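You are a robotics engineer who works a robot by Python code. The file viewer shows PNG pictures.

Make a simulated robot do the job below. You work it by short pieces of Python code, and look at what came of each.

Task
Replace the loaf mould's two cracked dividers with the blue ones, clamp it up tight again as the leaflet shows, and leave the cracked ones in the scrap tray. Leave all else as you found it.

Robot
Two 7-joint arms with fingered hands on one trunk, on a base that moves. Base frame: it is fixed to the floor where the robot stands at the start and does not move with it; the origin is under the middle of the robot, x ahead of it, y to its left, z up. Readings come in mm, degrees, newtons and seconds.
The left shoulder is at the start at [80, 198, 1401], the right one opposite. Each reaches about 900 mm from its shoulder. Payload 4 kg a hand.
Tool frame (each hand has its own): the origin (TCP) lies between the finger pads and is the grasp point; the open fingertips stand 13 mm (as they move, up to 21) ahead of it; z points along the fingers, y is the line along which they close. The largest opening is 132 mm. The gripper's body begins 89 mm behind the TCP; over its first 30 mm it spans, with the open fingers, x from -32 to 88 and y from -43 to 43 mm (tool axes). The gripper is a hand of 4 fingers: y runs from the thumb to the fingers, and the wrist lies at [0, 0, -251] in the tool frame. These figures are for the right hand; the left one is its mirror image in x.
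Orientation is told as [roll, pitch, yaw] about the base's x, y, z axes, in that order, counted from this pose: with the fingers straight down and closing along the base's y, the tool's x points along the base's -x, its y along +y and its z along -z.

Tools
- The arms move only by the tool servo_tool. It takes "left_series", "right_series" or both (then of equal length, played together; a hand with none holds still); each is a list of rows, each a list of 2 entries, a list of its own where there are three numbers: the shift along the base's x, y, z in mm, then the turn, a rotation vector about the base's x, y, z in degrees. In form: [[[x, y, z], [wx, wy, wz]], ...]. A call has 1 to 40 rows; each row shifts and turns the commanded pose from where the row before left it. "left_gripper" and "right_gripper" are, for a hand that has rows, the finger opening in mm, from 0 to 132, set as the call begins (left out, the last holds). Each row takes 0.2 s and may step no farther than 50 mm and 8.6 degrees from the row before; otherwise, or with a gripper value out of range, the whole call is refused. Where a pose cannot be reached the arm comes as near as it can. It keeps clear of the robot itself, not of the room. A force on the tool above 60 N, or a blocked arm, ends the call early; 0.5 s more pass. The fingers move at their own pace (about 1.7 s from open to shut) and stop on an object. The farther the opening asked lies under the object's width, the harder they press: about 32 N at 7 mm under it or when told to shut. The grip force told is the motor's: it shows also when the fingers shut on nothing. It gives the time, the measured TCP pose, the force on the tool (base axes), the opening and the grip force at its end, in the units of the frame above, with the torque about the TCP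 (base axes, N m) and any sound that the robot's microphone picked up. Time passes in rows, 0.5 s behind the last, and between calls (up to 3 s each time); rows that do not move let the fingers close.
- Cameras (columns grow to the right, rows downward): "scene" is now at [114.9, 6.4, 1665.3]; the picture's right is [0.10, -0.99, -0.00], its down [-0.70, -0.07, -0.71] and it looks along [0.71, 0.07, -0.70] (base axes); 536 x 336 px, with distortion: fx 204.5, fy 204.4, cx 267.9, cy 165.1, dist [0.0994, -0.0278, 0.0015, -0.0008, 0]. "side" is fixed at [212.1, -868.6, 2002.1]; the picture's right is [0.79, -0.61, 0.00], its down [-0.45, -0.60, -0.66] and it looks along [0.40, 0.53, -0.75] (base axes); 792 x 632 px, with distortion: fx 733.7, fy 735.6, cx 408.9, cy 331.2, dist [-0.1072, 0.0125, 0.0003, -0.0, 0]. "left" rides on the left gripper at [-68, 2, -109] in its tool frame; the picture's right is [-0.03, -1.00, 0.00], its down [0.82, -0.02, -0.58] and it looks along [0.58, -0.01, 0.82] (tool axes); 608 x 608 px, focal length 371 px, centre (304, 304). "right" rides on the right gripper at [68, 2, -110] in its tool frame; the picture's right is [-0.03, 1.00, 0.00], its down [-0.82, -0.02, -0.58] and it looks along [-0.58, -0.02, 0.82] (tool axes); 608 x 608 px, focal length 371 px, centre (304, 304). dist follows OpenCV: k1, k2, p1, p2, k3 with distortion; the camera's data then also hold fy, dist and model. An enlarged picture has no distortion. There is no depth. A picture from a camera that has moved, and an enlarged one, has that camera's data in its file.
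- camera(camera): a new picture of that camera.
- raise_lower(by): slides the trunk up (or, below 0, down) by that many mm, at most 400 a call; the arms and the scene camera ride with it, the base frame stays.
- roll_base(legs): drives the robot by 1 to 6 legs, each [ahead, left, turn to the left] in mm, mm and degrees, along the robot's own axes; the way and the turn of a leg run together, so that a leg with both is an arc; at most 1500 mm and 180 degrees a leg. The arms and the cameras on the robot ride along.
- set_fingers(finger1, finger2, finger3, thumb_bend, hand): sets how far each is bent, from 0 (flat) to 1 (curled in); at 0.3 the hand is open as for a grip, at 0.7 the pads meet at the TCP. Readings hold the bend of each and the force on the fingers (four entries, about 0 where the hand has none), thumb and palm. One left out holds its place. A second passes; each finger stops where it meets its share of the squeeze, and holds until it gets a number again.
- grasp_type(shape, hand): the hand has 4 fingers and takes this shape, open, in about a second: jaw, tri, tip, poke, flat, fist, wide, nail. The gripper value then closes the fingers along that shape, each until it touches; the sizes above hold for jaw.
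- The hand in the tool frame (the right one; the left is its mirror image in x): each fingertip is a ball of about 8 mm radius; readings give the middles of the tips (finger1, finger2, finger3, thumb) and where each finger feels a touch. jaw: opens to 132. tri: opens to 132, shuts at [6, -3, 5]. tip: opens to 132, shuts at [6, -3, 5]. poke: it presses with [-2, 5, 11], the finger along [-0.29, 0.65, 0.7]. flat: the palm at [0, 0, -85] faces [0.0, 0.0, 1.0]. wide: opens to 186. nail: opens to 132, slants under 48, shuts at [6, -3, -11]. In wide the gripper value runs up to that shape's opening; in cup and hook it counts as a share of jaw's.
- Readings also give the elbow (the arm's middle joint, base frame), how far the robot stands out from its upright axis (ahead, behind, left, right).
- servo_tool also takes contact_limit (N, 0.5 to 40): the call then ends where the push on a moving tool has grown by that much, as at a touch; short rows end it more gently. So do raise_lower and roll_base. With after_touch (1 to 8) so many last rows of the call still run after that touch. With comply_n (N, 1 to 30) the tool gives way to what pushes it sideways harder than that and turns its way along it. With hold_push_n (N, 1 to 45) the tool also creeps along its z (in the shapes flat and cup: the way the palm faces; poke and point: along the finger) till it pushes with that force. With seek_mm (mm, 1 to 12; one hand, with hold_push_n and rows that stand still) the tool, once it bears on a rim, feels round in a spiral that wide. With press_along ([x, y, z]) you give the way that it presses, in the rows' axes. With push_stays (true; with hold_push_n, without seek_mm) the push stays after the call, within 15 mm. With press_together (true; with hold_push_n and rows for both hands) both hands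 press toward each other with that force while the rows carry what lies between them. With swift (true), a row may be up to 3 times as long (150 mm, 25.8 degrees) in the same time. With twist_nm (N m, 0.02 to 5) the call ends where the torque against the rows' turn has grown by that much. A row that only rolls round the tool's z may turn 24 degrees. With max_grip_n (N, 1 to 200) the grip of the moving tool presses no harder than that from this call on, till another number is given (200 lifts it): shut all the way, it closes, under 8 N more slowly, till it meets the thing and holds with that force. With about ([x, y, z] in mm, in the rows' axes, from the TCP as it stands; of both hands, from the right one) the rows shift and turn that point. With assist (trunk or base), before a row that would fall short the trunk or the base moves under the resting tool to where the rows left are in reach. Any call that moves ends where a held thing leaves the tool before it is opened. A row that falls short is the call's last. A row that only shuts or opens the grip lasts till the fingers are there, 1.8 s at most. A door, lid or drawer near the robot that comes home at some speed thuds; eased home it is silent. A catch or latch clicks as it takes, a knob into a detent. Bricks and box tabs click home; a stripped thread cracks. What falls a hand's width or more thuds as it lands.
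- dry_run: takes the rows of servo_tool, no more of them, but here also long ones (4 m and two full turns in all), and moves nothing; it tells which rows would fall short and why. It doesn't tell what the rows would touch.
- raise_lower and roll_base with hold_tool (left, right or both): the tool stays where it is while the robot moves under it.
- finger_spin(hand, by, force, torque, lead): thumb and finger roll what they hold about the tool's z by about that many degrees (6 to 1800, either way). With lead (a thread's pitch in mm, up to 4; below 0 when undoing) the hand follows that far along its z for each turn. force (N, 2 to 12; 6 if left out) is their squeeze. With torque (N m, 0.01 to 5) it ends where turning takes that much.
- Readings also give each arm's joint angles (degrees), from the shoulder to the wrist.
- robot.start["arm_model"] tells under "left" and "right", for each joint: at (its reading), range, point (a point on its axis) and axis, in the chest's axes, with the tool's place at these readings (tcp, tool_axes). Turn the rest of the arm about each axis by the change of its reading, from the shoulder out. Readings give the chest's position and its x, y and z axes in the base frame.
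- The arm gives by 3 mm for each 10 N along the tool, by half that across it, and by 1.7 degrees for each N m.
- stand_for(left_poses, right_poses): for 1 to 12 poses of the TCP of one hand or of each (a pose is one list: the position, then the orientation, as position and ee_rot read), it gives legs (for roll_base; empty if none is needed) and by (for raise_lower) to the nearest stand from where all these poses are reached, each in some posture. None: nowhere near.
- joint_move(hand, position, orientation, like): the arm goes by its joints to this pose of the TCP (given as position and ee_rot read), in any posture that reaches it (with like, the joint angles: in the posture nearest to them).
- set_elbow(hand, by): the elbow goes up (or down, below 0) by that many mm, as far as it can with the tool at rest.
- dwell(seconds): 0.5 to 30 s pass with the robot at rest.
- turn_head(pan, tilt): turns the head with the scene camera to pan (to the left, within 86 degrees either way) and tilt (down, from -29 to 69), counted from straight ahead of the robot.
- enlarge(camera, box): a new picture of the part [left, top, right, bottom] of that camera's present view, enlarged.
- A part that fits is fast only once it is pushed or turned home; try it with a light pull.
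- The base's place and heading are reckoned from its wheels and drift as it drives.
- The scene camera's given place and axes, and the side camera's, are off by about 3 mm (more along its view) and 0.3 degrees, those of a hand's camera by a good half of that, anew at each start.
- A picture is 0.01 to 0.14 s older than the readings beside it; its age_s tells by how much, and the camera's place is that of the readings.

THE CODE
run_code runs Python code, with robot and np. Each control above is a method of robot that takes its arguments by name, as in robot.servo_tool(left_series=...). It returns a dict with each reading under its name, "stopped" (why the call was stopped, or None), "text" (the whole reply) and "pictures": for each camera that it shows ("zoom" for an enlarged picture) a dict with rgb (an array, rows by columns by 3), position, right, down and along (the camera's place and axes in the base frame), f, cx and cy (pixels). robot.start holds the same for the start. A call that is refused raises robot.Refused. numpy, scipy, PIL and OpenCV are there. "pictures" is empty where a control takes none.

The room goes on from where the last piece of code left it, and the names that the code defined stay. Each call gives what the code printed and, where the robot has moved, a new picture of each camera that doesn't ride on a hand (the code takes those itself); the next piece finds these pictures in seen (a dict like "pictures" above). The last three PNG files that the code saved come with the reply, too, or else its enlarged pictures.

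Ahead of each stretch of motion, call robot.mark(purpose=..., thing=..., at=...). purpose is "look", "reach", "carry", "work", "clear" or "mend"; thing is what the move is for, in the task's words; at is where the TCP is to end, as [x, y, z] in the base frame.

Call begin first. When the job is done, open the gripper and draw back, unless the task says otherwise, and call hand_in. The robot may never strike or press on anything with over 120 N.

Request:
begin()

```text
The code runs in /workdir/runs/start0.
clock: 0.0
left_position: [628.2, -75.3, 1199.4]
left_ee_rot: [0.0, 0.0, 0.1]
left_ft_force: [-0.5, 0.6, -0.6]
left_moment: [0.0, 0.03, 0.02]
left_width: 131.9
left_grasp_force: 0.1
left_shape: jaw
left_bend: [0.3, 0.3, 0.3, 0.3]
left_finger forces: [0.0, 0.0, 0.1, 0.1, 0.0, 0.1]
left_fingertips: [[-18.2, 73.5, 4.6], [17.8, 74.6, 4.8], [17.9, -74.5, 4.5], [-17.4, -74.2, 5.1]]
left_joint angles: [-26.4, 62.5, 24.7, 28.5, 113.2, 155.8, -130.4]
left_elbow: [365.4, 57.3, 1351.3]
right_position: [319.2, -332.2, 986.9]
right_ee_rot: [0.1, 0.0, -0.1]
right_ft_force: [0.4, 0.2, 0.2]
right_moment: [0.01, 0.02, -0.01]
right_width: 131.7
right_grasp_force: 0.1
right_shape: jaw
right_bend: [0.3, 0.3, 0.3, 0.3]
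right_finger forces: [0.0, 0.0, 0.0, 0.1, 0.0, 0.1]
right_fingertips: [[17.7, 74.8, 5.0], [-18.6, 73.2, 4.5], [-18.4, -74.0, 4.8], [18.1, -74.7, 4.0]]
right_joint angles: [29.4, -41.3, 62.4, 96.2, 109.0, 160.5, -10.4]
right_elbow: [64.7, -188.0, 1130.7]
trunk travel left (down, up): [-811.0, 29.0]
robot x, y, heading: [-0.6, 0.8, -0.1]
stands out: [723.0, 275.0, 287.0, 414.0]
chest position: [3.2, -1.5, 1400.3]
chest axes: [[1.0, 0.0, -0.0023], [0.0, 1.0, 0.0011], [0.0023, -0.0011, 1.0]]
head pan, tilt: [5.7, 44.7]
at 0 s; pictures: scene, side
```

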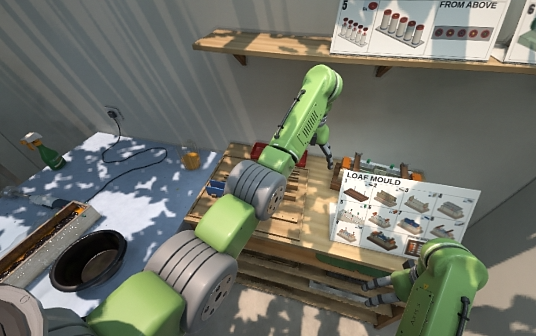

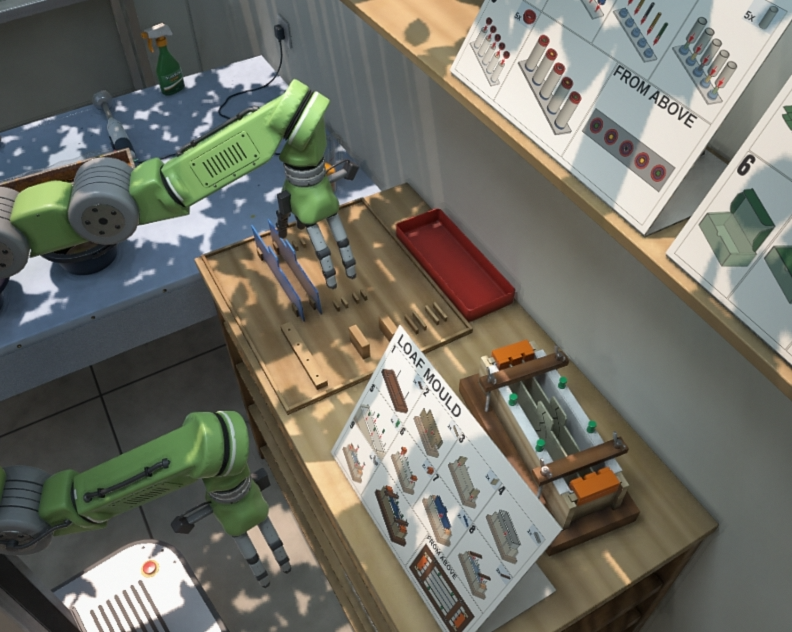

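```python
import numpy as np, cv2
from PIL import Image
print(robot.start.keys())
r=robot.enlarge(camera='scene', box=[325,165,485,265])
z=r['pictures']['zoom']; print(z['rgb'].shape, {k:v for k,v in z.items() if k!='rgb'})
Image.fromarray(z['rgb']).save('a.png')
r=robot.enlarge(camera='side', box=[320,320,570,632])
Image.fromarray(r['pictures']['zoom']['rgb']).save('b.png')
r=robot.enlarge(camera='side', box=[450,330,650,560])
Image.fromarray(r['pictures']['zoom']['rgb']).save('c.png')
```

```text
dict_keys(['stopped', 'text', 'clock', 'left_position', 'left_ee_rot', 'left_ft_force', 'left_moment', 'left_width', 'left_grasp_force', 'left_shape', 'left_bend', 'left_finger forces', 'left_fingertips', 'left_joint angles', 'left_elbow', 'right_position', 'right_ee_rot', 'right_ft_force', 'right_moment', 'right_width', 'right_grasp_force', 'right_shape', 'right_bend', 'right_finger forces', 'right_fingertips', 'right_joint angles', 'right_elbow', 'trunk travel left (down, up)', 'robot x, y, heading', 'stands out', 'chest position', 'chest axes', 'head pan, tilt', 'pictures', 'arm_model'])
(332, 536, 3) {'position': array([ 114.9,    6.4, 1665.3]), 'right': array([ 0.1002, -0.995 , -0.0013]), 'down': array([-0.7016, -0.0697, -0.7092]), 'along': array([ 0.7055,  0.072 , -0.705 ]), 'f': 696.1, 'cx': -172.5, 'cy': 1.3, 'age_s': 0.029}
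at 0 s; pictures: a.png, b.png, c.png
```

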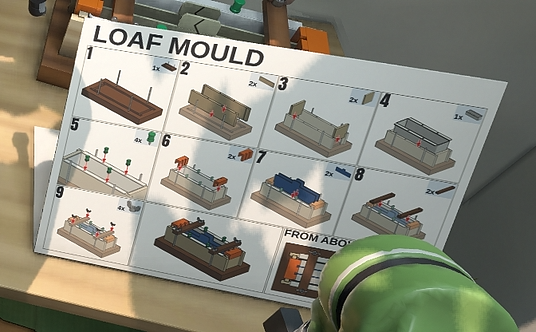

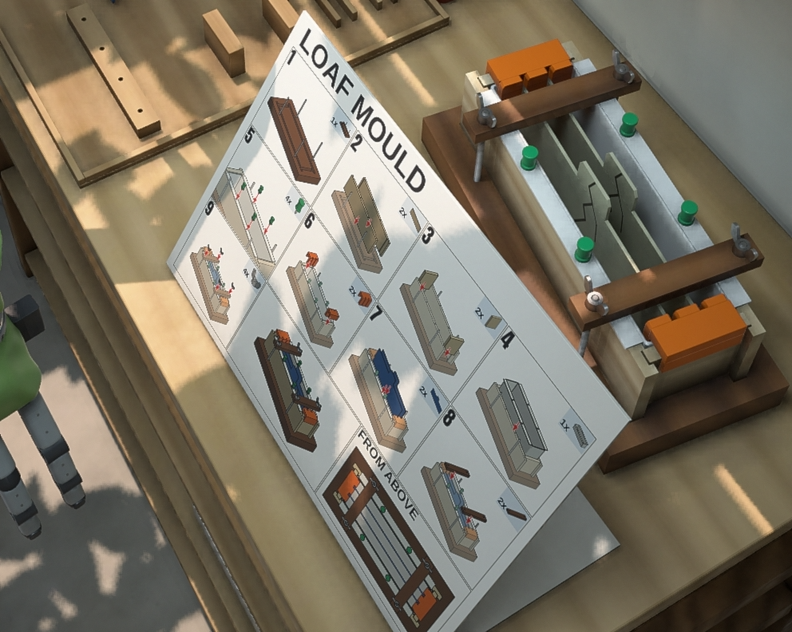

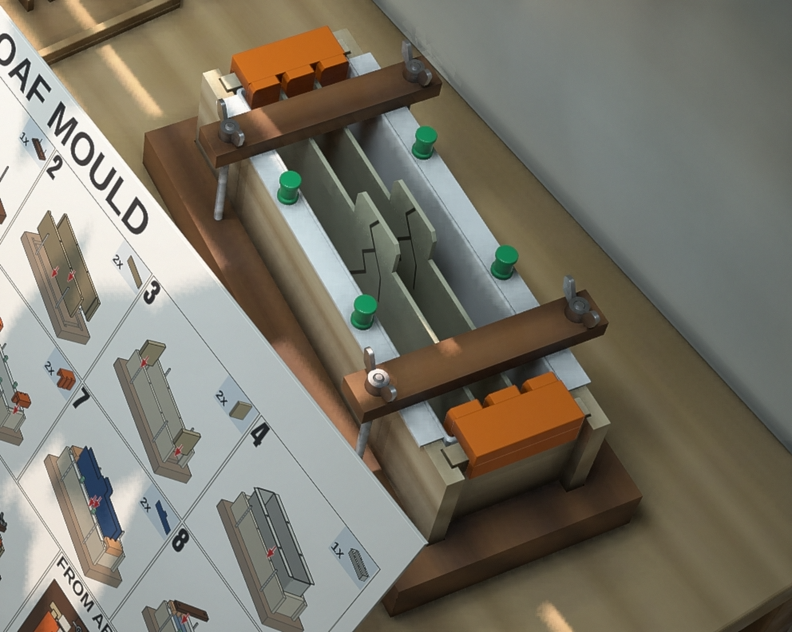

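```python
def zoom(cam,box,name=None):
    r=robot.enlarge(camera=cam, box=list(box))
    z=r['pictures']['zoom']
    if name: Image.fromarray(z['rgb']).save(name)
    return z
zA=zoom('scene',[333,196,413,256],'a.png')
zB=zoom('scene',[390,196,475,256],'b.png')
zC=zoom('side',[190,190,530,430],'c.png')
```

```text
at 0 s; pictures: a.png, b.png, c.png
```

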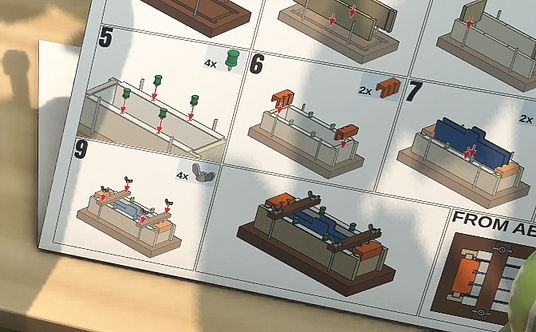

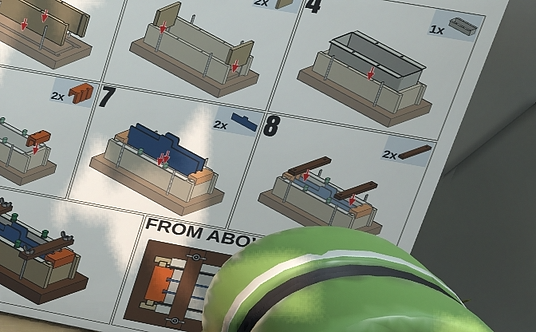

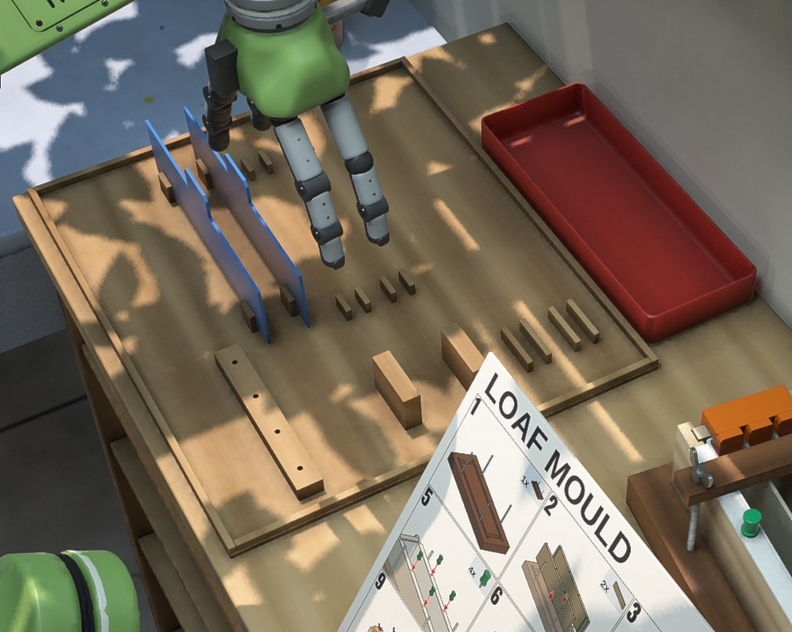

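```python
def cam(c,name=None):
    r=robot.camera(camera=c)
    z=r['pictures'][c]
    if name: Image.fromarray(z['rgb']).save(name)
    return z
L0=cam('left','a.png'); R0=cam('right','b.png')
print({k:v for k,v in L0.items() if k!='rgb'})
print({k:v for k,v in R0.items() if k!='rgb'})
S0=cam('side'); H0=cam('scene')
print({k:v for k,v in S0.items() if k!='rgb'})
print({k:v for k,v in H0.items() if k!='rgb'})
zD=zoom('side',[335,420,465,560],'c.png')
print(robot.start['arm_model'])
```

```text
{'position': array([ 697.6,  -72.3, 1307.2]), 'right': array([ 0.0264, -0.9997, -0.001 ]), 'down': array([-0.815 , -0.0222,  0.579 ]), 'along': array([-0.5788, -0.0145, -0.8154]), 'f': 370.9, 'cx': 304.0, 'cy': 304.0, 'age_s': 0.027}
{'position': array([ 249.6, -329.4, 1094.6]), 'right': array([2.700e-02, 9.997e-01, 1.000e-04]), 'down': array([ 0.8165, -0.0221,  0.577 ]), 'along': array([ 0.5767, -0.0155, -0.8168]), 'f': 370.9, 'cx': 304.0, 'cy': 304.0, 'age_s': 0.037}
{'position': array([ 212.1, -868.6, 2002.1]), 'right': array([ 0.7945, -0.6073,  0.    ]), 'down': array([-0.4548, -0.5951, -0.6626]), 'along': array([ 0.4024,  0.5265, -0.749 ]), 'f': 733.7, 'cx': 408.9, 'cy': 331.2, 'fy': 735.6, 'dist': array([-0.1072,  0.0125,  0.0003, -0.    ,  0.    ]), 'model': 'radial', 'age_s': 0.021}
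{'position': array([ 114.9,    6.4, 1665.3]), 'right': array([ 0.1002, -0.995 , -0.0013]), 'down': array([-0.7016, -0.0697, -0.7092]), 'along': array([ 0.7055,  0.072 , -0.705 ]), 'f': 204.5, 'cx': 267.9, 'cy': 165.1, 'fy': 204.4, 'dist': array([ 0.0994, -0.0278,  0.0015, -0.0008,  0.    ]), 'model': 'radial', 'age_s': 0.029}
{'left': {'at': [-26.42, 62.54, 24.73, 28.52, 113.19, 155.8, -130.37], 'range': [[-107.0, 107.0], [-66.0, 124.0], [-26.0, 95.0], [2.0, 147.0], [-164.0, 164.0], [-164.0, 164.0], [-172.0, 172.0]], 'point': [[76.6, 199.2, 100.1], [76.8, 199.0, 0.1], [210.5, 132.6, -77.0], [362.1, 57.3, -48.5], [454.9, 11.2, -38.2], [622.0, -71.9, 52.6], [622.2, -72.0, -17.4]], 'axis': [[-0.0023, 0.0011, 1.0], [-0.445, -0.8955, 0.0], [-0.445, -0.8955, 0.0], [-0.445, -0.8955, 0.0], [-0.8053, 0.4002, -0.4374], [-0.5629, 0.6605, 0.497], [-0.0038, 0.0016, 1.0]], 'slides': [False, False, False, False, False, False, False], 'tcp': [622.9, -72.3, -198.8], 'tool_axes': [[-1.0, -0.0002, -0.0038], [-0.0002, 1.0, -0.0016], [0.0038, -0.0016, -1.0]]}, 'right': {'at': [29.36, -41.35, 62.38, 96.23, 109.02, 160.49, -10.35], 'range': [[-107.0, 107.0], [-66.0, 124.0], [-26.0, 95.0], [2.0, 147.0], [-164.0, 164.0], [-164.0, 164.0], [-172.0, 172.0]], 'point': [[76.6, -195.9, 100.6], [76.8, -196.0, 0.5], [-19.6, -141.7, -125.8], [62.6, -187.9, -269.4], [152.6, -238.6, -256.5], [313.1, -328.9, -161.0], [313.4, -329.0, -231.0]], 'axis': [[0.0023, -0.0011, -1.0], [-0.4903, -0.8715, -0.0002], [-0.4903, -0.8715, -0.0002], [-0.4903, -0.8715, -0.0002], [0.7737, -0.4354, 0.4603], [0.8538, -0.1564, -0.4965], [0.0041, -0.0012, -1.0]], 'slides': [False, False, False, False, False, False, False], 'tcp': [314.1, -329.2, -412.3], 'tool_axes': [[-1.0, 0.0002, -0.0041], [0.0002, 1.0, -0.0012], [0.0041, -0.0012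, -1.0]]}}
at 0 s; pictures: a.png, b.png, c.png
```

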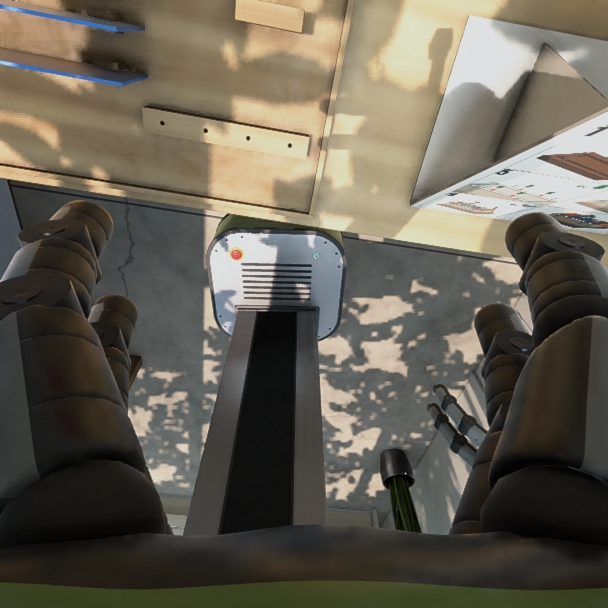

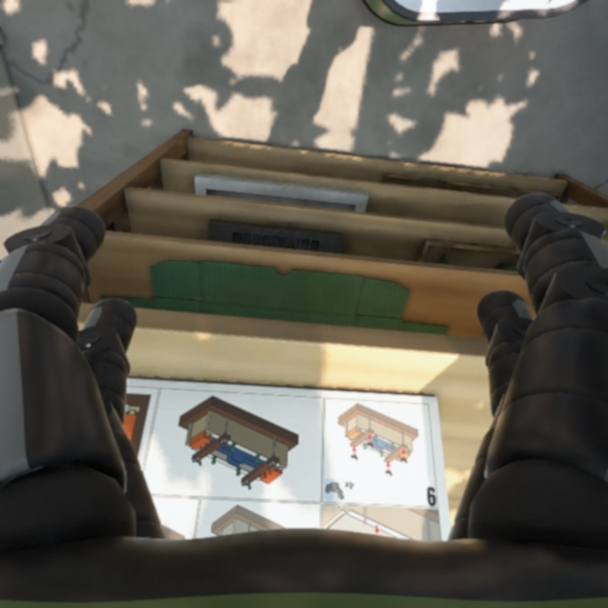

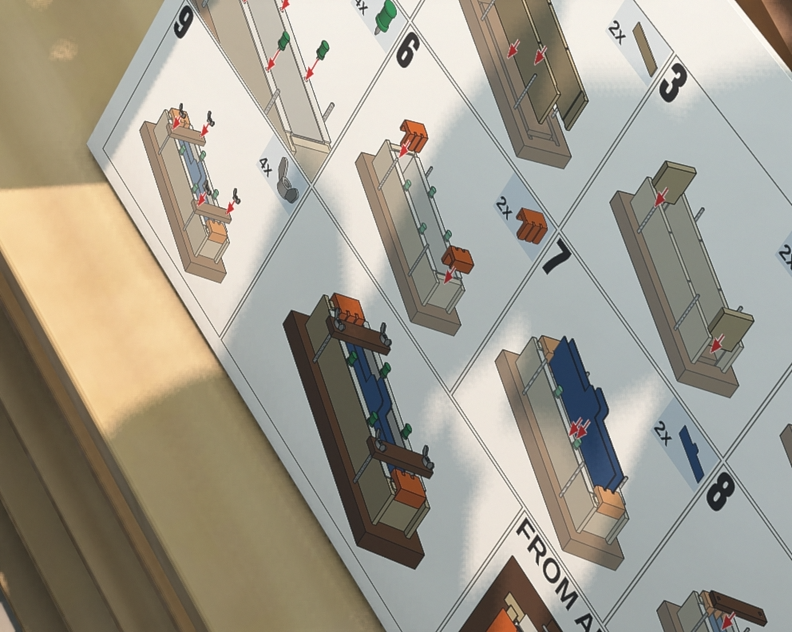

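```python
def ray(c,u,v):
    f=c['f']; fy=c.get('fy',f)
    if 'dist' in c and c['dist'] is not None:
        K=np.array([[f,0,c['cx']],[0,fy,c['cy']],[0,0,1.]])
        p=cv2.undistortPointsIter(np.array([[[u,v]]],float),K,np.array(c['dist'],float),None,None,(3,100,1e-9))[0,0]
        x,y=p
    else:
        x=(u-c['cx'])/f; y=(v-c['cy'])/fy
    d=np.array(c['along'])+x*np.array(c['right'])+y*np.array(c['down'])
    return np.array(c['position'],float), d/np.linalg.norm(d)
def proj(c,P):
    P=np.atleast_2d(np.array(P,float))-np.array(c['position'])
    X=P@np.array(c['right']);Y=P@np.array(c['down']);Z=P@np.array(c['along'])
    x=X/Z;y=Y/Z
    if 'dist' in c and c['dist'] is not None:
        k1,k2,p1,p2,k3=c['dist']; r2=x*x+y*y; g=1+k1*r2+k2*r2*r2+k3*r2**3
        x,y=x*g+2*p1*x*y+p2*(r2+2*x*x), y*g+p1*(r2+2*y*y)+2*p2*x*y
    return np.stack([c['f']*x+c['cx'],c.get('fy',c['f'])*y+c['cy']],1).squeeze()
def hit(c,u,v,z):
    o,d=ray(c,u,v); return o+d*(z-o[2])/d[2]
def tri(*obs):
    A=np.zeros((3,3));b=np.zeros(3);rs=[]
    for c,u,v in obs:
        o,d=ray(c,u,v);M=np.eye(3)-np.outer(d,d);A+=M;b+=M@o;rs.append((o,M))
    P=np.linalg.solve(A,b)
    return P,[round(float(np.linalg.norm(M@(P-o))),1) for o,M in rs]
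np.set_printoptions(precision=1,suppress=True)
z1=zoom('side',[470,335,602,440],'a.png')
z2=zoom('side',[520,420,652,525],'b.png')
z3=zoom('scene',[330,135,420,191],'c.png')
for z in (z1,z2,z3): print(z['f'],z['cx'],z['cy'],z['rgb'].shape)
```

```text
4339.2 -361.5 -19.0 (632, 792, 3)
4259.6 -647.6 -514.3 (632, 792, 3)
1224.0 -353.0 178.5 (332, 536, 3)
at 0 s; pictures: a.png, b.png, c.png
```

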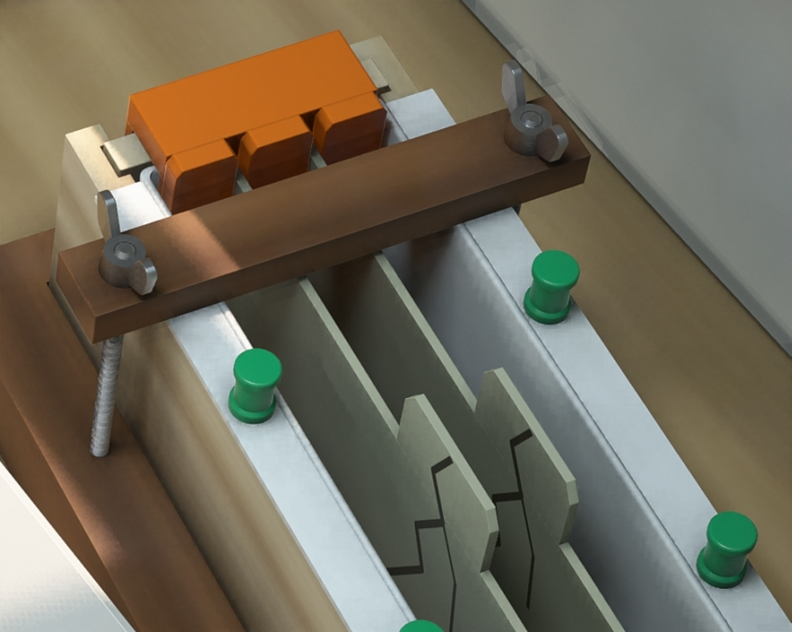

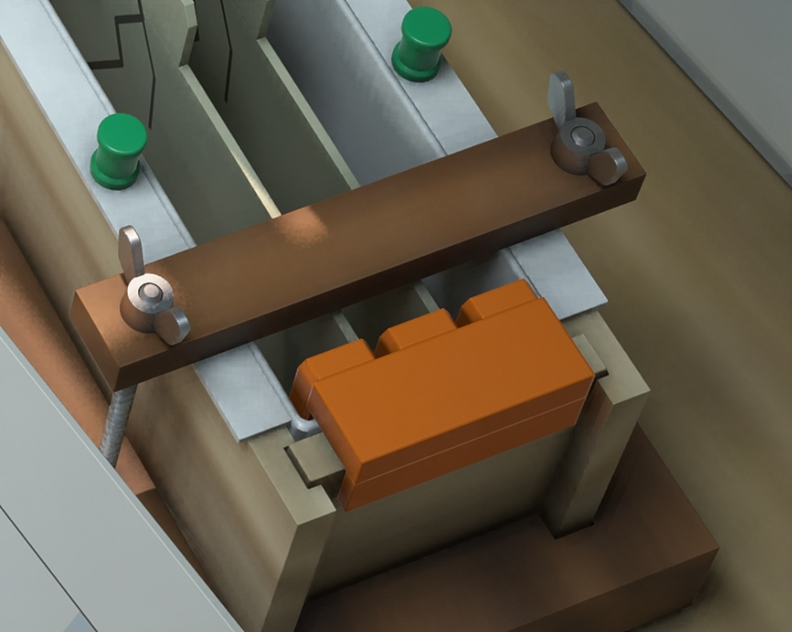

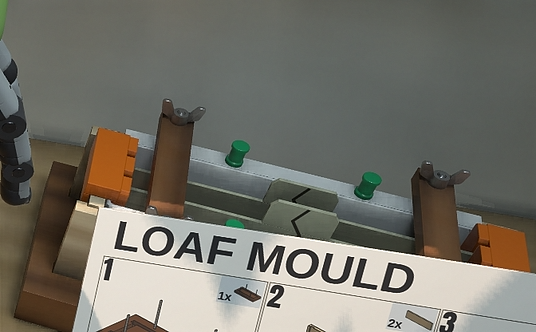

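```python
print('nut far-left',tri((z1,533,119),(z3,181.5,113)))
print('nut far-right',tri((z2,582,134),(z3,441,176)))
print('pin far-left top',tri((z1,556,268),(z3,240,146)))
print('pin far-right top',tri((z1,733,531),(z3,371,179)))
print('pin near-left top',tri((z1,258,366),(z3,234,224)))
print('tab far L',tri((z1,492,370),(z3,275,179)))
print('tab near L',tri((z1,414,396),(z3,275,200)))
print('orange L corner',tri((z1,340,31),(z3,98,128)))
z4=zoom('side',[230,205,362,335],'a.png')
z5=zoom('scene',[175,135,335,245],'b.png')
z6=zoom('side',[260,280,480,420],'c.png')
```

```text
nut far-left (array([ 938.1, -364.1,  976.4]), [7.7, 7.7])
nut far-right (array([ 883.1, -557.3,  974.6]), [8.0, 8.0])
pin far-left top (array([ 906.1, -406.6,  971.4]), [7.4, 7.4])
pin far-right top (array([ 878.7, -503.5,  969.9]), [7.8, 7.8])
pin near-left top (array([ 810.9, -379.3,  973.3]), [6.2, 6.2])
tab far L (array([ 863.1, -422.8,  975.2]), [6.2, 6.2])
tab near L (array([ 837.9, -416. ,  976.1]), [6.1, 6.1])
orange L corner (array([ 924.4, -295.6,  964.7]), [7.2, 7.2])
at 0 s; pictures: a.png, b.png, c.png
```

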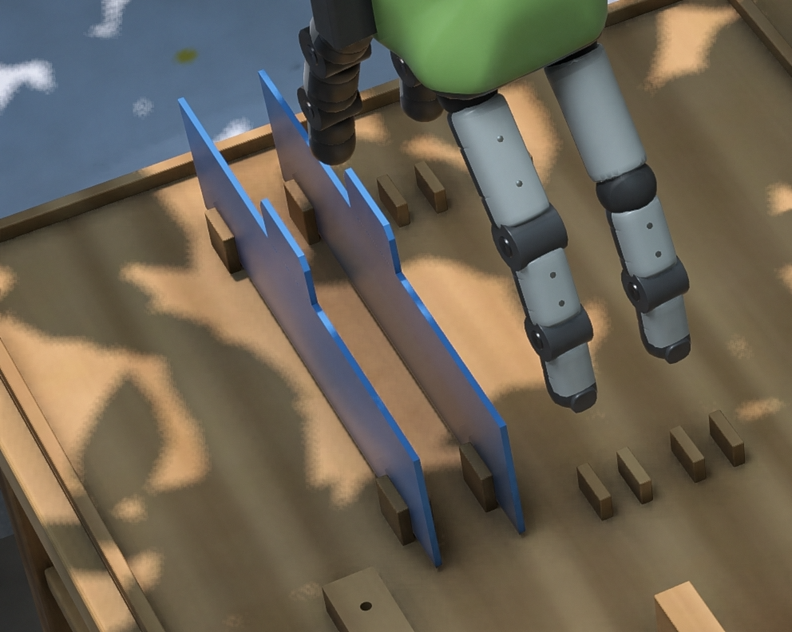

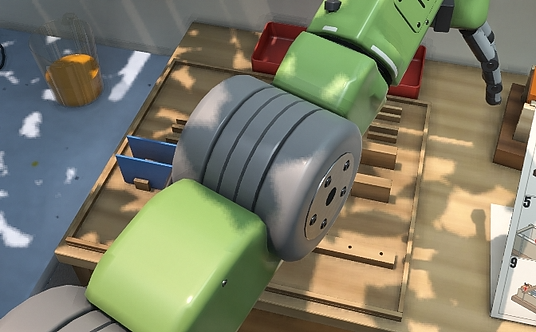

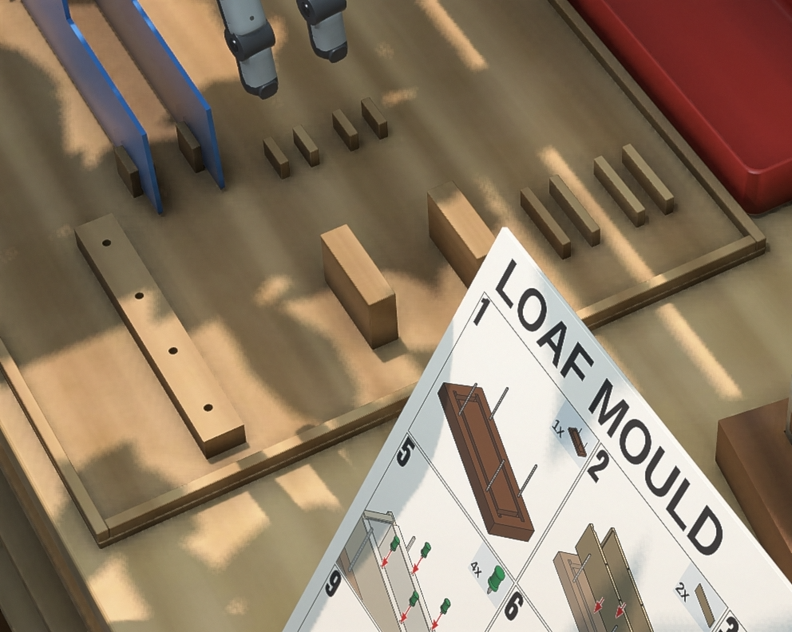

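```python
zl=zoom('left',[0,0,360,230],'a.png')
zl2=zoom('left',[380,0,608,240],'b.png')
for a,b in [((163,123),(107,243)),((206,130),(139,295)),((248,138),(173,351)),((290,145),(208,407))]:
    print(tri((L0,*a),(z6,*b)))
print(tri((L0,248,138),(z5,350,247)),tri((L0,290,145),(z5,380,253)))
print(tri((z6,173,351),(z5,350,247)),tri((z6,208,407),(z5,380,253)))
z7=zoom('side',[380,190,530,330],'c.png')
```

```text
(array([623.1,  74.6, 877.8]), [0.4, 0.4])
(array([617.3,  30.4, 877.2]), [0.3, 0.3])
(array([610.8, -14.2, 875.8]), [1.0, 1.0])
(array([604.9, -59.6, 876.1]), [0.8, 0.8])
(array([606.8,  -9.9, 858.5]), [1.3, 1.3]) (array([600.9, -55.5, 859. ]), [3.0, 3.0])
(array([611.4,  -7.3, 861. ]), [5.2, 5.2]) (array([606.3, -51.4, 859.7]), [4.9, 4.9])
at 0 s; pictures: a.png, b.png, c.png
```

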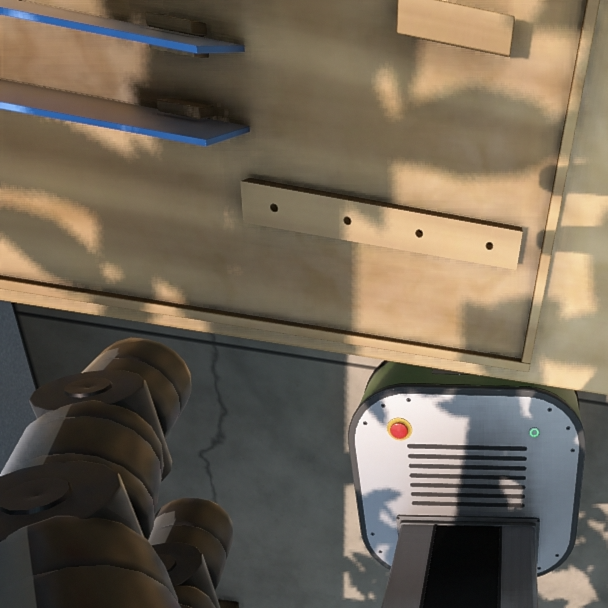

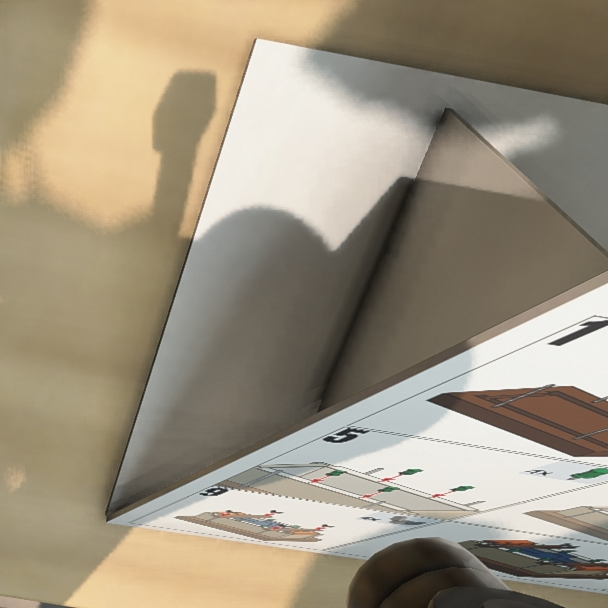

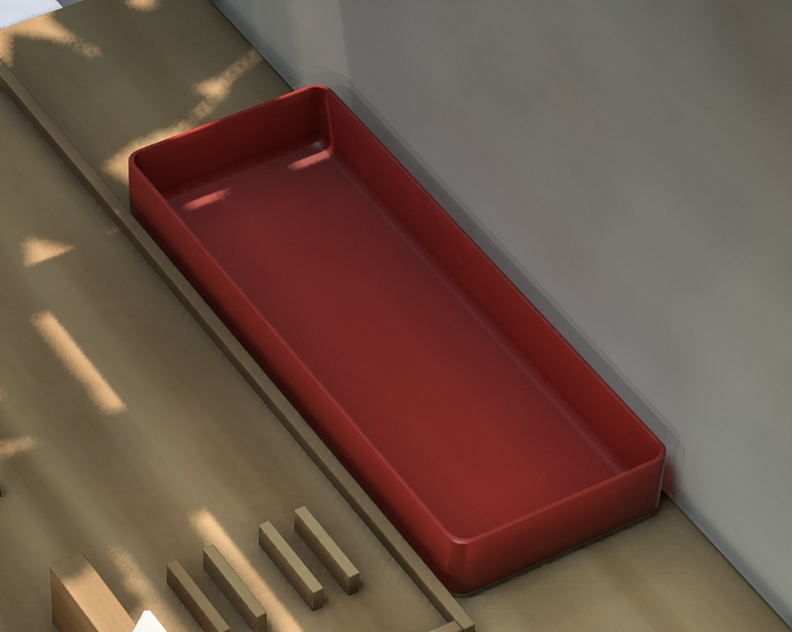

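```python
print('leaflet BL corner', tri((zl2,107,520),(zD,87,146)))
print('leaflet TL', tri((z6,503,227),(z3,100,207)))
print('leaflet TL',tri((S0,401,325),(H0,346,169)),'TR',tri((S0,562,525),(H0,481,190)),'BL',tri((S0,331,453),(H0,329,240)))
print('board corner', tri((zl,529,366),(z6,103,540)))
print('blue corners', tri((zl,207,143),(z4,417,460)), tri((zl,249,129),(z4,439,568)), tri((zl,198,51),(z4,505,424)), tri((zl,244,48),(z4,523,534)))
print('block', tri((zl,509,55),(z6,371,305)))
for uv in [(0,178),(300,222),(560,262)]: print('edge L',hit(L0,*uv,857))
for uv in [(196,258),(408,183),(718,524),(610,632),(380,600)]: print('table S',uv,hit(S0,*uv,857))
print('base front R0', [hit(R0,*uv,z) for uv in [(470,24)] for z in (100,200,300)])
print('base L0', [hit(L0,*uv,z) for uv in [(275,230),(208,280),(345,280)] for z in (200,300,)])
for uv in [(133,155),(322,87),(663,450),(460,541)]: print('tray',hit(z7,*uv,892))
# shelf
zs=zoom('scene',[180,0,536,110],'a.png')
zs2=zoom('side',[330,0,792,420],'b.png')
```

```text
leaflet BL corner (array([ 534.1, -210.1,  856.4]), [1.4, 1.4])
leaflet TL (array([ 683.3, -223.6, 1107.1]), [5.1, 5.1])
leaflet TL (array([ 683.4, -227.8, 1112. ]), [4.6, 4.6]) TR (array([ 638.5, -639.7, 1106.9]), [7.2, 7.2]) BL (array([ 535.8, -203.6,  838.3]), [4.2, 4.2])
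board corner (array([517.6, -89.4, 860.7]), [1.6, 1.6])
blue corners (array([662.3,  84.8, 934.1]), [0.1, 0.1]) (array([664.3,  86.2, 864.6]), [0.9, 0.9]) (array([700.9,  77.4, 937.9]), [0.7, 0.7]) (array([703.8,  80.3, 865.4]), [1.0, 1.0])
block (array([705.1, -70.5, 899.7]), [2.0, 2.0])
edge L [553.6 289.4 857. ]
edge L [507.2 -71.7 857. ]
edge L [ 458.5 -430.8  857. ]
table S (196, 258) [573.3 414.2 857. ]
table S (408, 183) [1131.1  337.6  857. ]
table S (718, 524) [ 982.4 -741.   857. ]
table S (610, 632) [ 697.1 -750.8  857. ]
table S (380, 600) [ 444.7 -488.5  857. ]
base front R0 [array([227.7,  26.9, 100. ]), array([229.9,  -8.9, 200. ]), array([232.1, -44.8, 300. ])]
base L0 [array([200.1,   8.7, 200. ]), array([245. ,   1.4, 300. ]), array([  5.6, 246.8, 200. ]), array([ 68.1, 217.9, 300. ]), array([  18.5, -232.7,  200. ]), array([  79.9, -218.2,  300. ])]
tray [988.3 192.9 892. ]
tray [1100.4  176.4  892. ]
tray [1059.4 -131.   892. ]
tray [ 944.6 -117.6  892. ]
at 0 s; pictures: a.png, b.png
```

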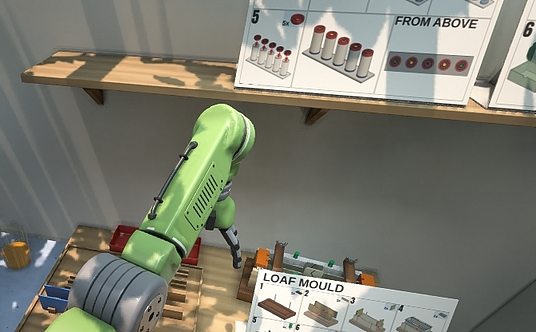

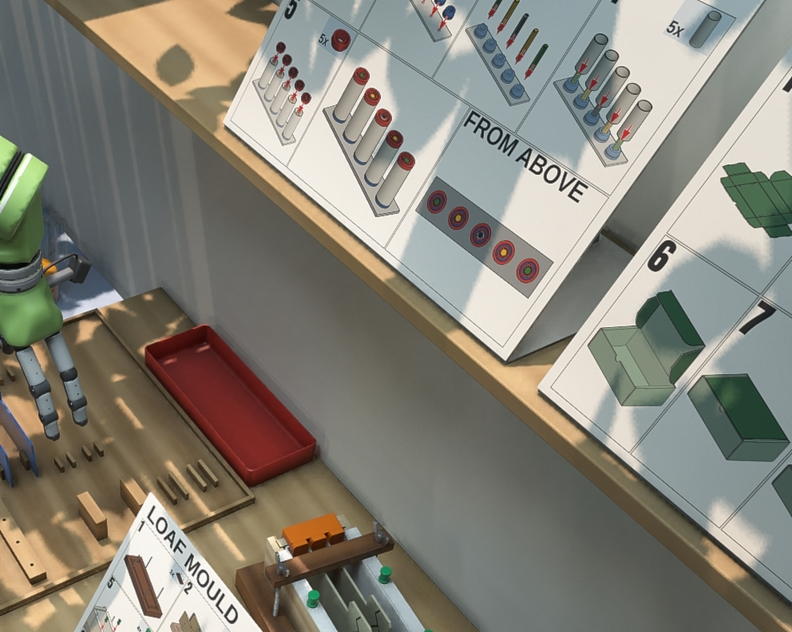

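```python
print('shelf card BL',tri((zs,234,86),(zs2,223,126)),'BR',tri((zs,466,105),(zs2,507,361)), tri((zs,488,106),(zs2,537,390)))
from scipy.spatial.transform import Rotation as Rot
AM=robot.start['arm_model']
def fk(hand,q):
    m=AM[hand]; R=np.eye(3); t=np.zeros(3); pts=[];axs=[]
    for i in range(7):
        p=np.array(m['point'][i]); a=np.array(m['axis'][i]); a=a/np.linalg.norm(a)
        pts.append(R@p+t); axs.append(R@a)
        Ri=Rot.from_rotvec(a*np.radians(q[i]-m['at'][i])).as_matrix()
        t=t+R@(p-Ri@p); R=R@Ri
    T=np.array(m['tool_axes']).T
    return R@np.array(m['tcp'])+t, R@T, np.array(pts), np.array(axs)
p,R,pts,axs=fk('right',AM['right']['at']); print(p,R)
p,R,pts,axs=fk('right',[0,0,0,0,0,0,0]); print(p,R,pts,axs,sep='\n')
nuts0=[[938,-364,976],[883,-557,975],[796,-324,976],[741,-517,975]]
for uv,zz in [((123,250),z1),((151,292),z2),((533,119),z1),((582,134),z2)]: print(hit(zz,*uv,976))
print(robot.stand_for(right_poses=[[*n,0,0,-16] for n in nuts0]))
print(robot.stand_for(left_poses=[[*n,0,0,-16] for n in nuts0]))
```

```text
shelf card BL (array([ 864.4, -115.1, 1448.5]), [4.0, 4.0]) BR (array([ 810.4, -531.4, 1446.5]), [6.4, 6.4]) (array([ 805. , -566.3, 1446.2]), [4.8, 4.8])
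[ 314.1 -329.2 -412.3] [[-1.  0.  0.]
 [ 0.  1. -0.]
 [-0. -0. -1.]]
[  78.7 -197.  -891.8]
[[-0.  1.  0.]
 [ 1.  0. -0.]
 [-0.  0. -1.]]
[[  76.6 -195.9  100.6]
 [  76.8 -196.     0.5]
 [  77.1 -196.2 -167.4]
 [ 113.6 -196.3 -335.3]
 [  77.7 -196.5 -433. ]
 [  78.2 -196.7 -640.5]
 [  78.3 -196.8 -710.5]]
[[ 0.  -0.  -1. ]
 [-0.  -1.   0. ]
 [-0.  -1.   0. ]
 [-0.  -1.   0. ]
 [ 0.  -0.  -1. ]
 [ 0.  -0.9 -0.5]
 [ 0.  -0.  -1. ]]
[ 813.3 -320.8  976. ]
[ 758.1 -516.6  976. ]
[ 947.2 -359.1  976. ]
[ 891.3 -553.9  976. ]
{'stopped': None, 'text': 'legs: [[225.0, -75.0, 0.0], [0.0, 0.0, 30.0]]\nby: -100.0', 'legs': [[225.0, -75.0, 0.0], [0.0, 0.0, 30.0]], 'by': -100.0, 'pictures': {}}
{'stopped': None, 'text': 'legs: [[150.0, -450.0, 0.0], [0.0, 0.0, -60.0]]\nby: -100.0', 'legs': [[150.0, -450.0, 0.0], [0.0, 0.0, -60.0]], 'by': -100.0, 'pictures': {}}
at 0 s; pictures: scene, side
```

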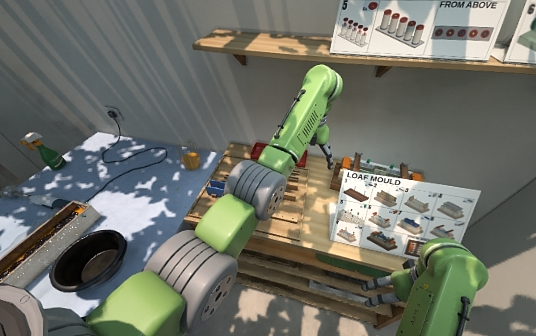

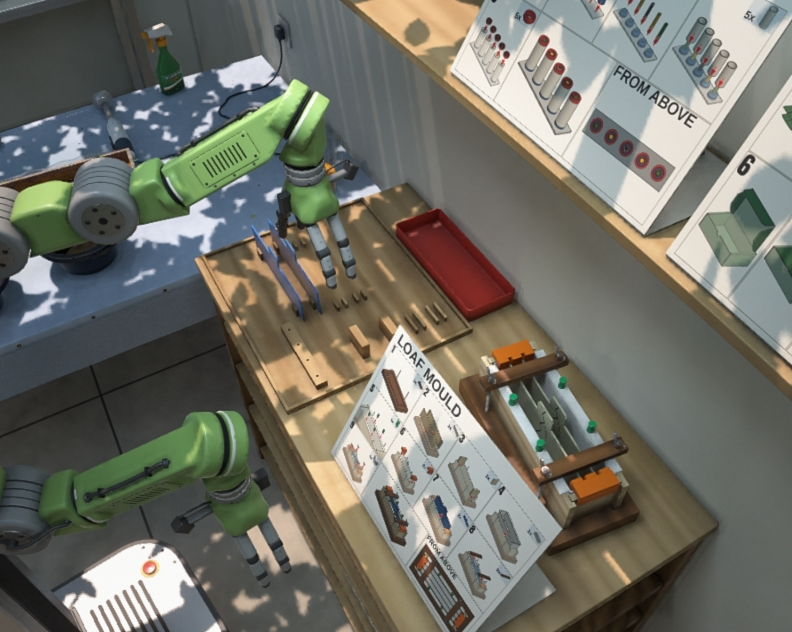

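```python
print('button',tri((L0,236,254),(S0,150,567)))
zb=zoom('left',[190,200,360,370],'a.png')
zb2=zoom('side',[30,500,260,632],'b.png')
zb3=zoom('scene',[350,40,440,100],'c.png')
```

```text
button (array([147.8, 124.9, 264.7]), [4.0, 4.0])
at 0 s; pictures: a.png, b.png, c.png
```

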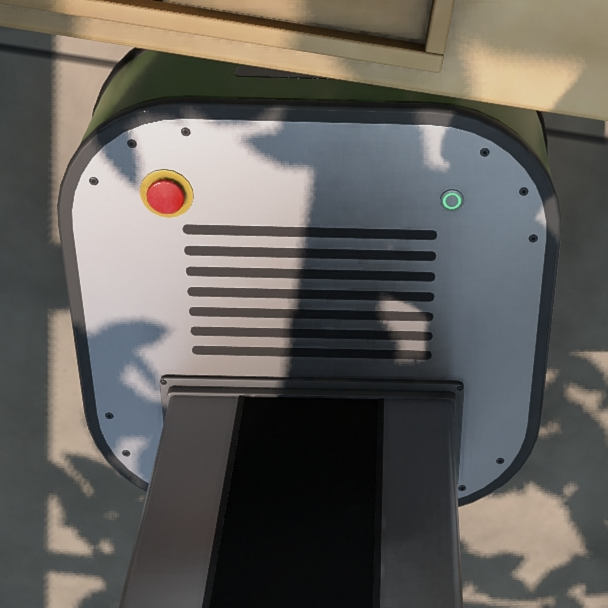

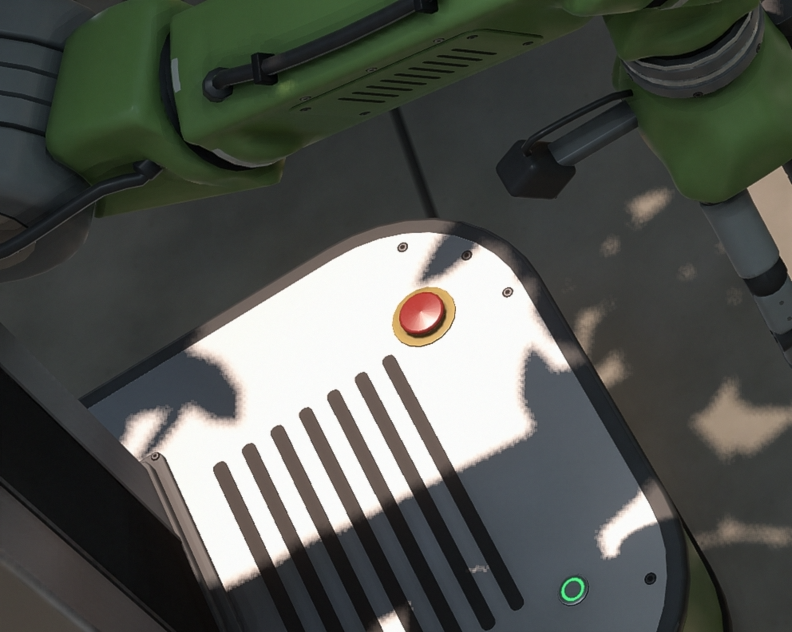

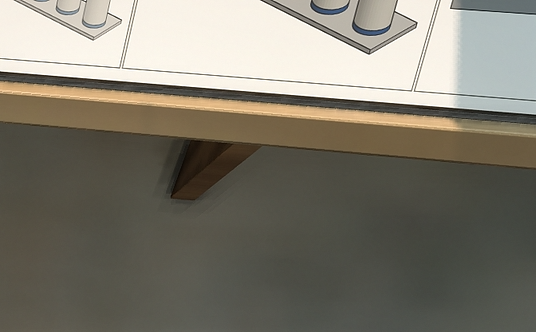

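```python
print(tri((zb,451,201),(zb2,573,589)), tri((zb,186,132),(zb2,508,292)))
for uv in [(300,98),(140,108),(90,135),(60,195),(80,420),(140,498),(500,110),(545,160),(560,220),(540,420)]:
    print(uv,hit(zb,*uv,245))
print('skirt',hit(zb,95,112,60),hit(zb,135,50,60), hit(zb,547,130,60))
th=np.radians(7.6); nU=np.array([np.cos(th),-np.sin(th),0]); nV=np.array([np.sin(th),np.cos(th),0])
def UV(P): P=np.array(P,float); return np.array([P@nU,P@nV,P[2]])
print('wall',UV(hit(z7,668,497,857)),UV(hit(z7,790,628,857)),UV(hit(z1,791,355,857)))
def hitU(c,u,v,U):
    o,d=ray(c,u,v); return o+d*(U-o@nU)/(d@nU)
print('bracket low',UV(hitU(zb3,170,198,1075)),UV(hitU(zb3,192,199,1075)))
print('bracket2',UV(hitU(zs,101,104,1075)))
for uv in [(300,100),(300,146)]: print(UV(hitU(zb3,*uv,858)))
print(UV(hit(zb3,300,108,1446)),UV(hit(zs2,400,298,1446)))
for P in [(943,-361,976),(888,-555,976),(809,-322,976),(754,-517,976),(683,-225,1108),(637,-640,1108),(662,85,935),(701,78,935),(988,193,892),(1100,176,892),(1059,-131,892),(944,-118,892),(517,-89,860),(507,-72,857)]: print(P,UV(P))
```

```text
(array([ 145.4, -127.9,  259.7]), [5.3, 5.3]) (array([205.3, 102.4, 260.9]), [4.4, 4.4])
(300, 98) [228.8   8.6 245. ]
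(140, 108) [215.9 146.5 245. ]
(90, 135) [189.4 192.4 245. ]
(60, 195) [129.9 225.8 245. ]
(80, 420) [-124.7  237.5  245. ]
(140, 498) [-226.7  186.4  245. ]
(500, 110) [ 222.4 -163.3  245. ]
(545, 160) [ 176.1 -206.1  245. ]
(560, 220) [ 116.6 -224.9  245. ]
(540, 420) [-112.1 -226.   245. ]
skirt [126.4 230.5  60. ] [193.4 184.   60. ] [ 119.  -228.6   60. ]
wall [1074.5    9.5  857. ] [1074.6  -87.9  857. ] [1074.7 -283.   857. ]
bracket low [1075.  -208.4 1305.6] [1075.  -223.9 1306.3]
bracket2 [1075.   361.9 1311.7]
[ 858.  -204.2 1444.5]
[ 858.  -213.7 1421. ]
[ 839.7 -200.3 1446. ] [ 858.7 -305.9 1446. ]
(943, -361, 976) [ 982.5 -233.1  976. ]
(888, -555, 976) [ 953.6 -432.7  976. ]
(809, -322, 976) [ 844.5 -212.2  976. ]
(754, -517, 976) [ 815.8 -412.7  976. ]
(683, -225, 1108) [ 706.8 -132.7 1108. ]
(637, -640, 1108) [ 716.  -550.1 1108. ]
(662, 85, 935) [644.9 171.8 935. ]
(701, 78, 935) [684.5 170.  935. ]
(988, 193, 892) [953.8 322.  892. ]
(1100, 176, 892) [1067.1  319.9  892. ]
(1059, -131, 892) [1067.    10.2  892. ]
(944, -118, 892) [951.3   7.9 892. ]
(517, -89, 860) [524.2 -19.8 860. ]
(507, -72, 857) [512.1  -4.3 857. ]
at 0 s; pictures: none, as the robot has not moved
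```

```python
from scipy.optimize import least_squares
def Rtool(rpy):
    return Rot.from_euler('xyz',rpy,degrees=True).as_matrix()@np.diag([-1,1,-1.])
def ik(hand,P,R,base,zc,q0,w=0.02,qref=None):
    x,y,h=base; Rb=Rot.from_euler('z',h,degrees=True).as_matrix(); o=np.array([x,y,zc])+Rb@np.array([3.,-1.5,0])
    rg=np.array(AM[hand]['range']).copy(); rg[6]=[-500,500]
    qref=np.array(q0 if qref is None else qref,float)
    def f(q):
        p,Rr,_,_=fk(hand,q)
        return np.r_[Rb@p+o-P, 300*Rot.from_matrix(R.T@Rb@Rr).as_rotvec(), w*(q-qref)[1:4]]
    s=least_squares(f,np.clip(q0,rg[:,0]+1e-3,rg[:,1]-1e-3),bounds=(rg[:,0],rg[:,1]))
    p,Rr,pts,_=fk(hand,s.x)
    return s.x,np.linalg.norm(s.fun[:6]),pts@Rb.T+o
def XY(u,v,z=0): return u*nU+v*nV+np.array([0,0,z])
q0=[30,20,30,40,120,110,0]
for psi,ub,vs in [(35,207,-210),(45,205,-210),(55,207,-210)]:
    s=np.radians(psi); vb=vs-(80*np.sin(s)-198*np.cos(s))
    b=XY(ub,vb); base=(b[0],b[1],psi-7.6); print('psi',psi,np.round(base,1))
    for nm,P,rpy in [('FL',(943,-361,985),(0,0,-106)),('FR',(888,-555,985),(0,0,-106)),('NL',(809,-322,985),(0,0,-106)),('NR',(754,-517,985),(0,0,-106)),('div',(850,-430,1070),(0,0,-106)),('blue',XY(685,290,950),(0,0,-98)),('strip',XY(950,-70,875),(0,0,-98))]:
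        for zc in (1400,):
            q,e,pts=ik('right',np.array(P,float),Rtool(rpy),base,zc,q0)
            print(nm,zc,q,round(e,1),'elbow',UV(pts[3]))
for z in (1400,1450,1480,1500,1520): print(z,proj(S0,[628,-75,z]),proj(H0,[628,-75,z]))
zw=zoom('side',[230,60,390,300],'a.png')
```

```text
psi 35 [ 192.8 -120.2   27.4]
FL 1400 [ 37.3  46.4  20.   27.3 141.7 115.2 147.9] 0.0 elbow [ 675.8 -221.  1251.4]
FR 1400 [ 56.5  53.9  13.1  23.2 144.3 110.1 131.4] 0.0 elbow [ 669.4 -321.  1270.1]
NL 1400 [ 35.3   4.6  44.   64.3 118.9 149.  127. ] 0.0 elbow [ 549.7 -210.5 1149.6]
NR 1400 [ 60.3   8.4  42.9  60.2 121.8 145.4 104.9] 0.0 elbow [ 547.3 -285.7 1157.8]
div 1400 [ 46.5  24.   42.   51.3 107.8 161.7 104.8] 0.0 elbow [ 617.8 -256.6 1212.4]
blue 1400 [-24.1  41.2  21.4  28.8 143.7 111.7 203.1] 0.0 elbow [ 527.8   27.4 1229.3]
strip 1400 [ 21.1  53.6   2.3  19.7 153.4  90.2 167.7] 0.0 elbow [ 671.7 -138.9 1236.9]
psi 45 [ 186.5 -152.6   37.4]
FL 1400 [ 47.3  39.5  25.7  32.  138.9 120.2 145.1] 0.0 elbow [ 675.5 -220.7 1233.5]
FR 1400 [ 67.   45.7  20.6  27.8 141.4 115.7 127.9] 0.0 elbow [ 669.  -317.7 1249.5]
NL 1400 [ 45.3   1.4  44.8  68.1 116.1 152.4 124.2] 0.0 elbow [ 551.8 -210.4 1142.8]
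NR 1400 [ 71.1   5.3  43.8  63.6 119.4 148.4 101.7] 0.0 elbow [ 550.8 -282.6 1151. ]
div 1400 [ 56.8  18.7  48.4  50.9 105.6 164.  102.3] 0.0 elbow [ 619.3 -255.1 1209.6]
blue 1400 [-15.4  37.7  24.1  31.2 142.5 114.  203.3] 0.0 elbow [ 533.6   23.3 1220.7]
strip 1400 [ 30.7  41.5  14.4  24.6 150.6  96.8 165.3] 0.0 elbow [ 663.8 -142.8 1211.3]
psi 55 [ 183.8 -187.9   47.4]
FL 1400 [ 57.4  34.3  29.4  35.9 136.7 124.  142.8] 0.0 elbow [ 675.9 -220.4 1220.2]
FR 1400 [ 77.5  40.1  25.2  31.6 139.1 119.7 125.2] 0.0 elbow [ 669.7 -315.1 1235. ]
NL 1400 [ 55.3  -1.4  45.4  71.4 113.5 155.4 121.6] 0.0 elbow [ 553.7 -210.3 1137.2]
NR 1400 [ 81.9   2.7  44.5  66.6 117.2 151.   98.8] 0.0 elbow [ 554.  -279.9 1145.5]
div 1400 [ 67.1  13.7  54.7  49.5 105.6 164.  101.9] 0.0 elbow [ 619.6 -253.5 1209.6]
blue 1400 [ -6.6  35.1  26.1  33.1 141.5 115.8 203.5] 0.0 elbow [ 539.    19.9 1214.1]
strip 1400 [ 40.4  34.7  20.1  28.7 148.8 100.8 163.9] 0.0 elbow [ 660.4 -145.6 1195.7]
1400 [302.6 146.6] [318.5 101.8]
1450 [298.9 116.1] [322.3  82.5]
1480 [296.6  96.8] [324.9  69.3]
1500 [295.   83.5] [326.8  59.8]
1520 [293.4  69.8] [328.9  49.6]
at 0 s; pictures: a.png
```

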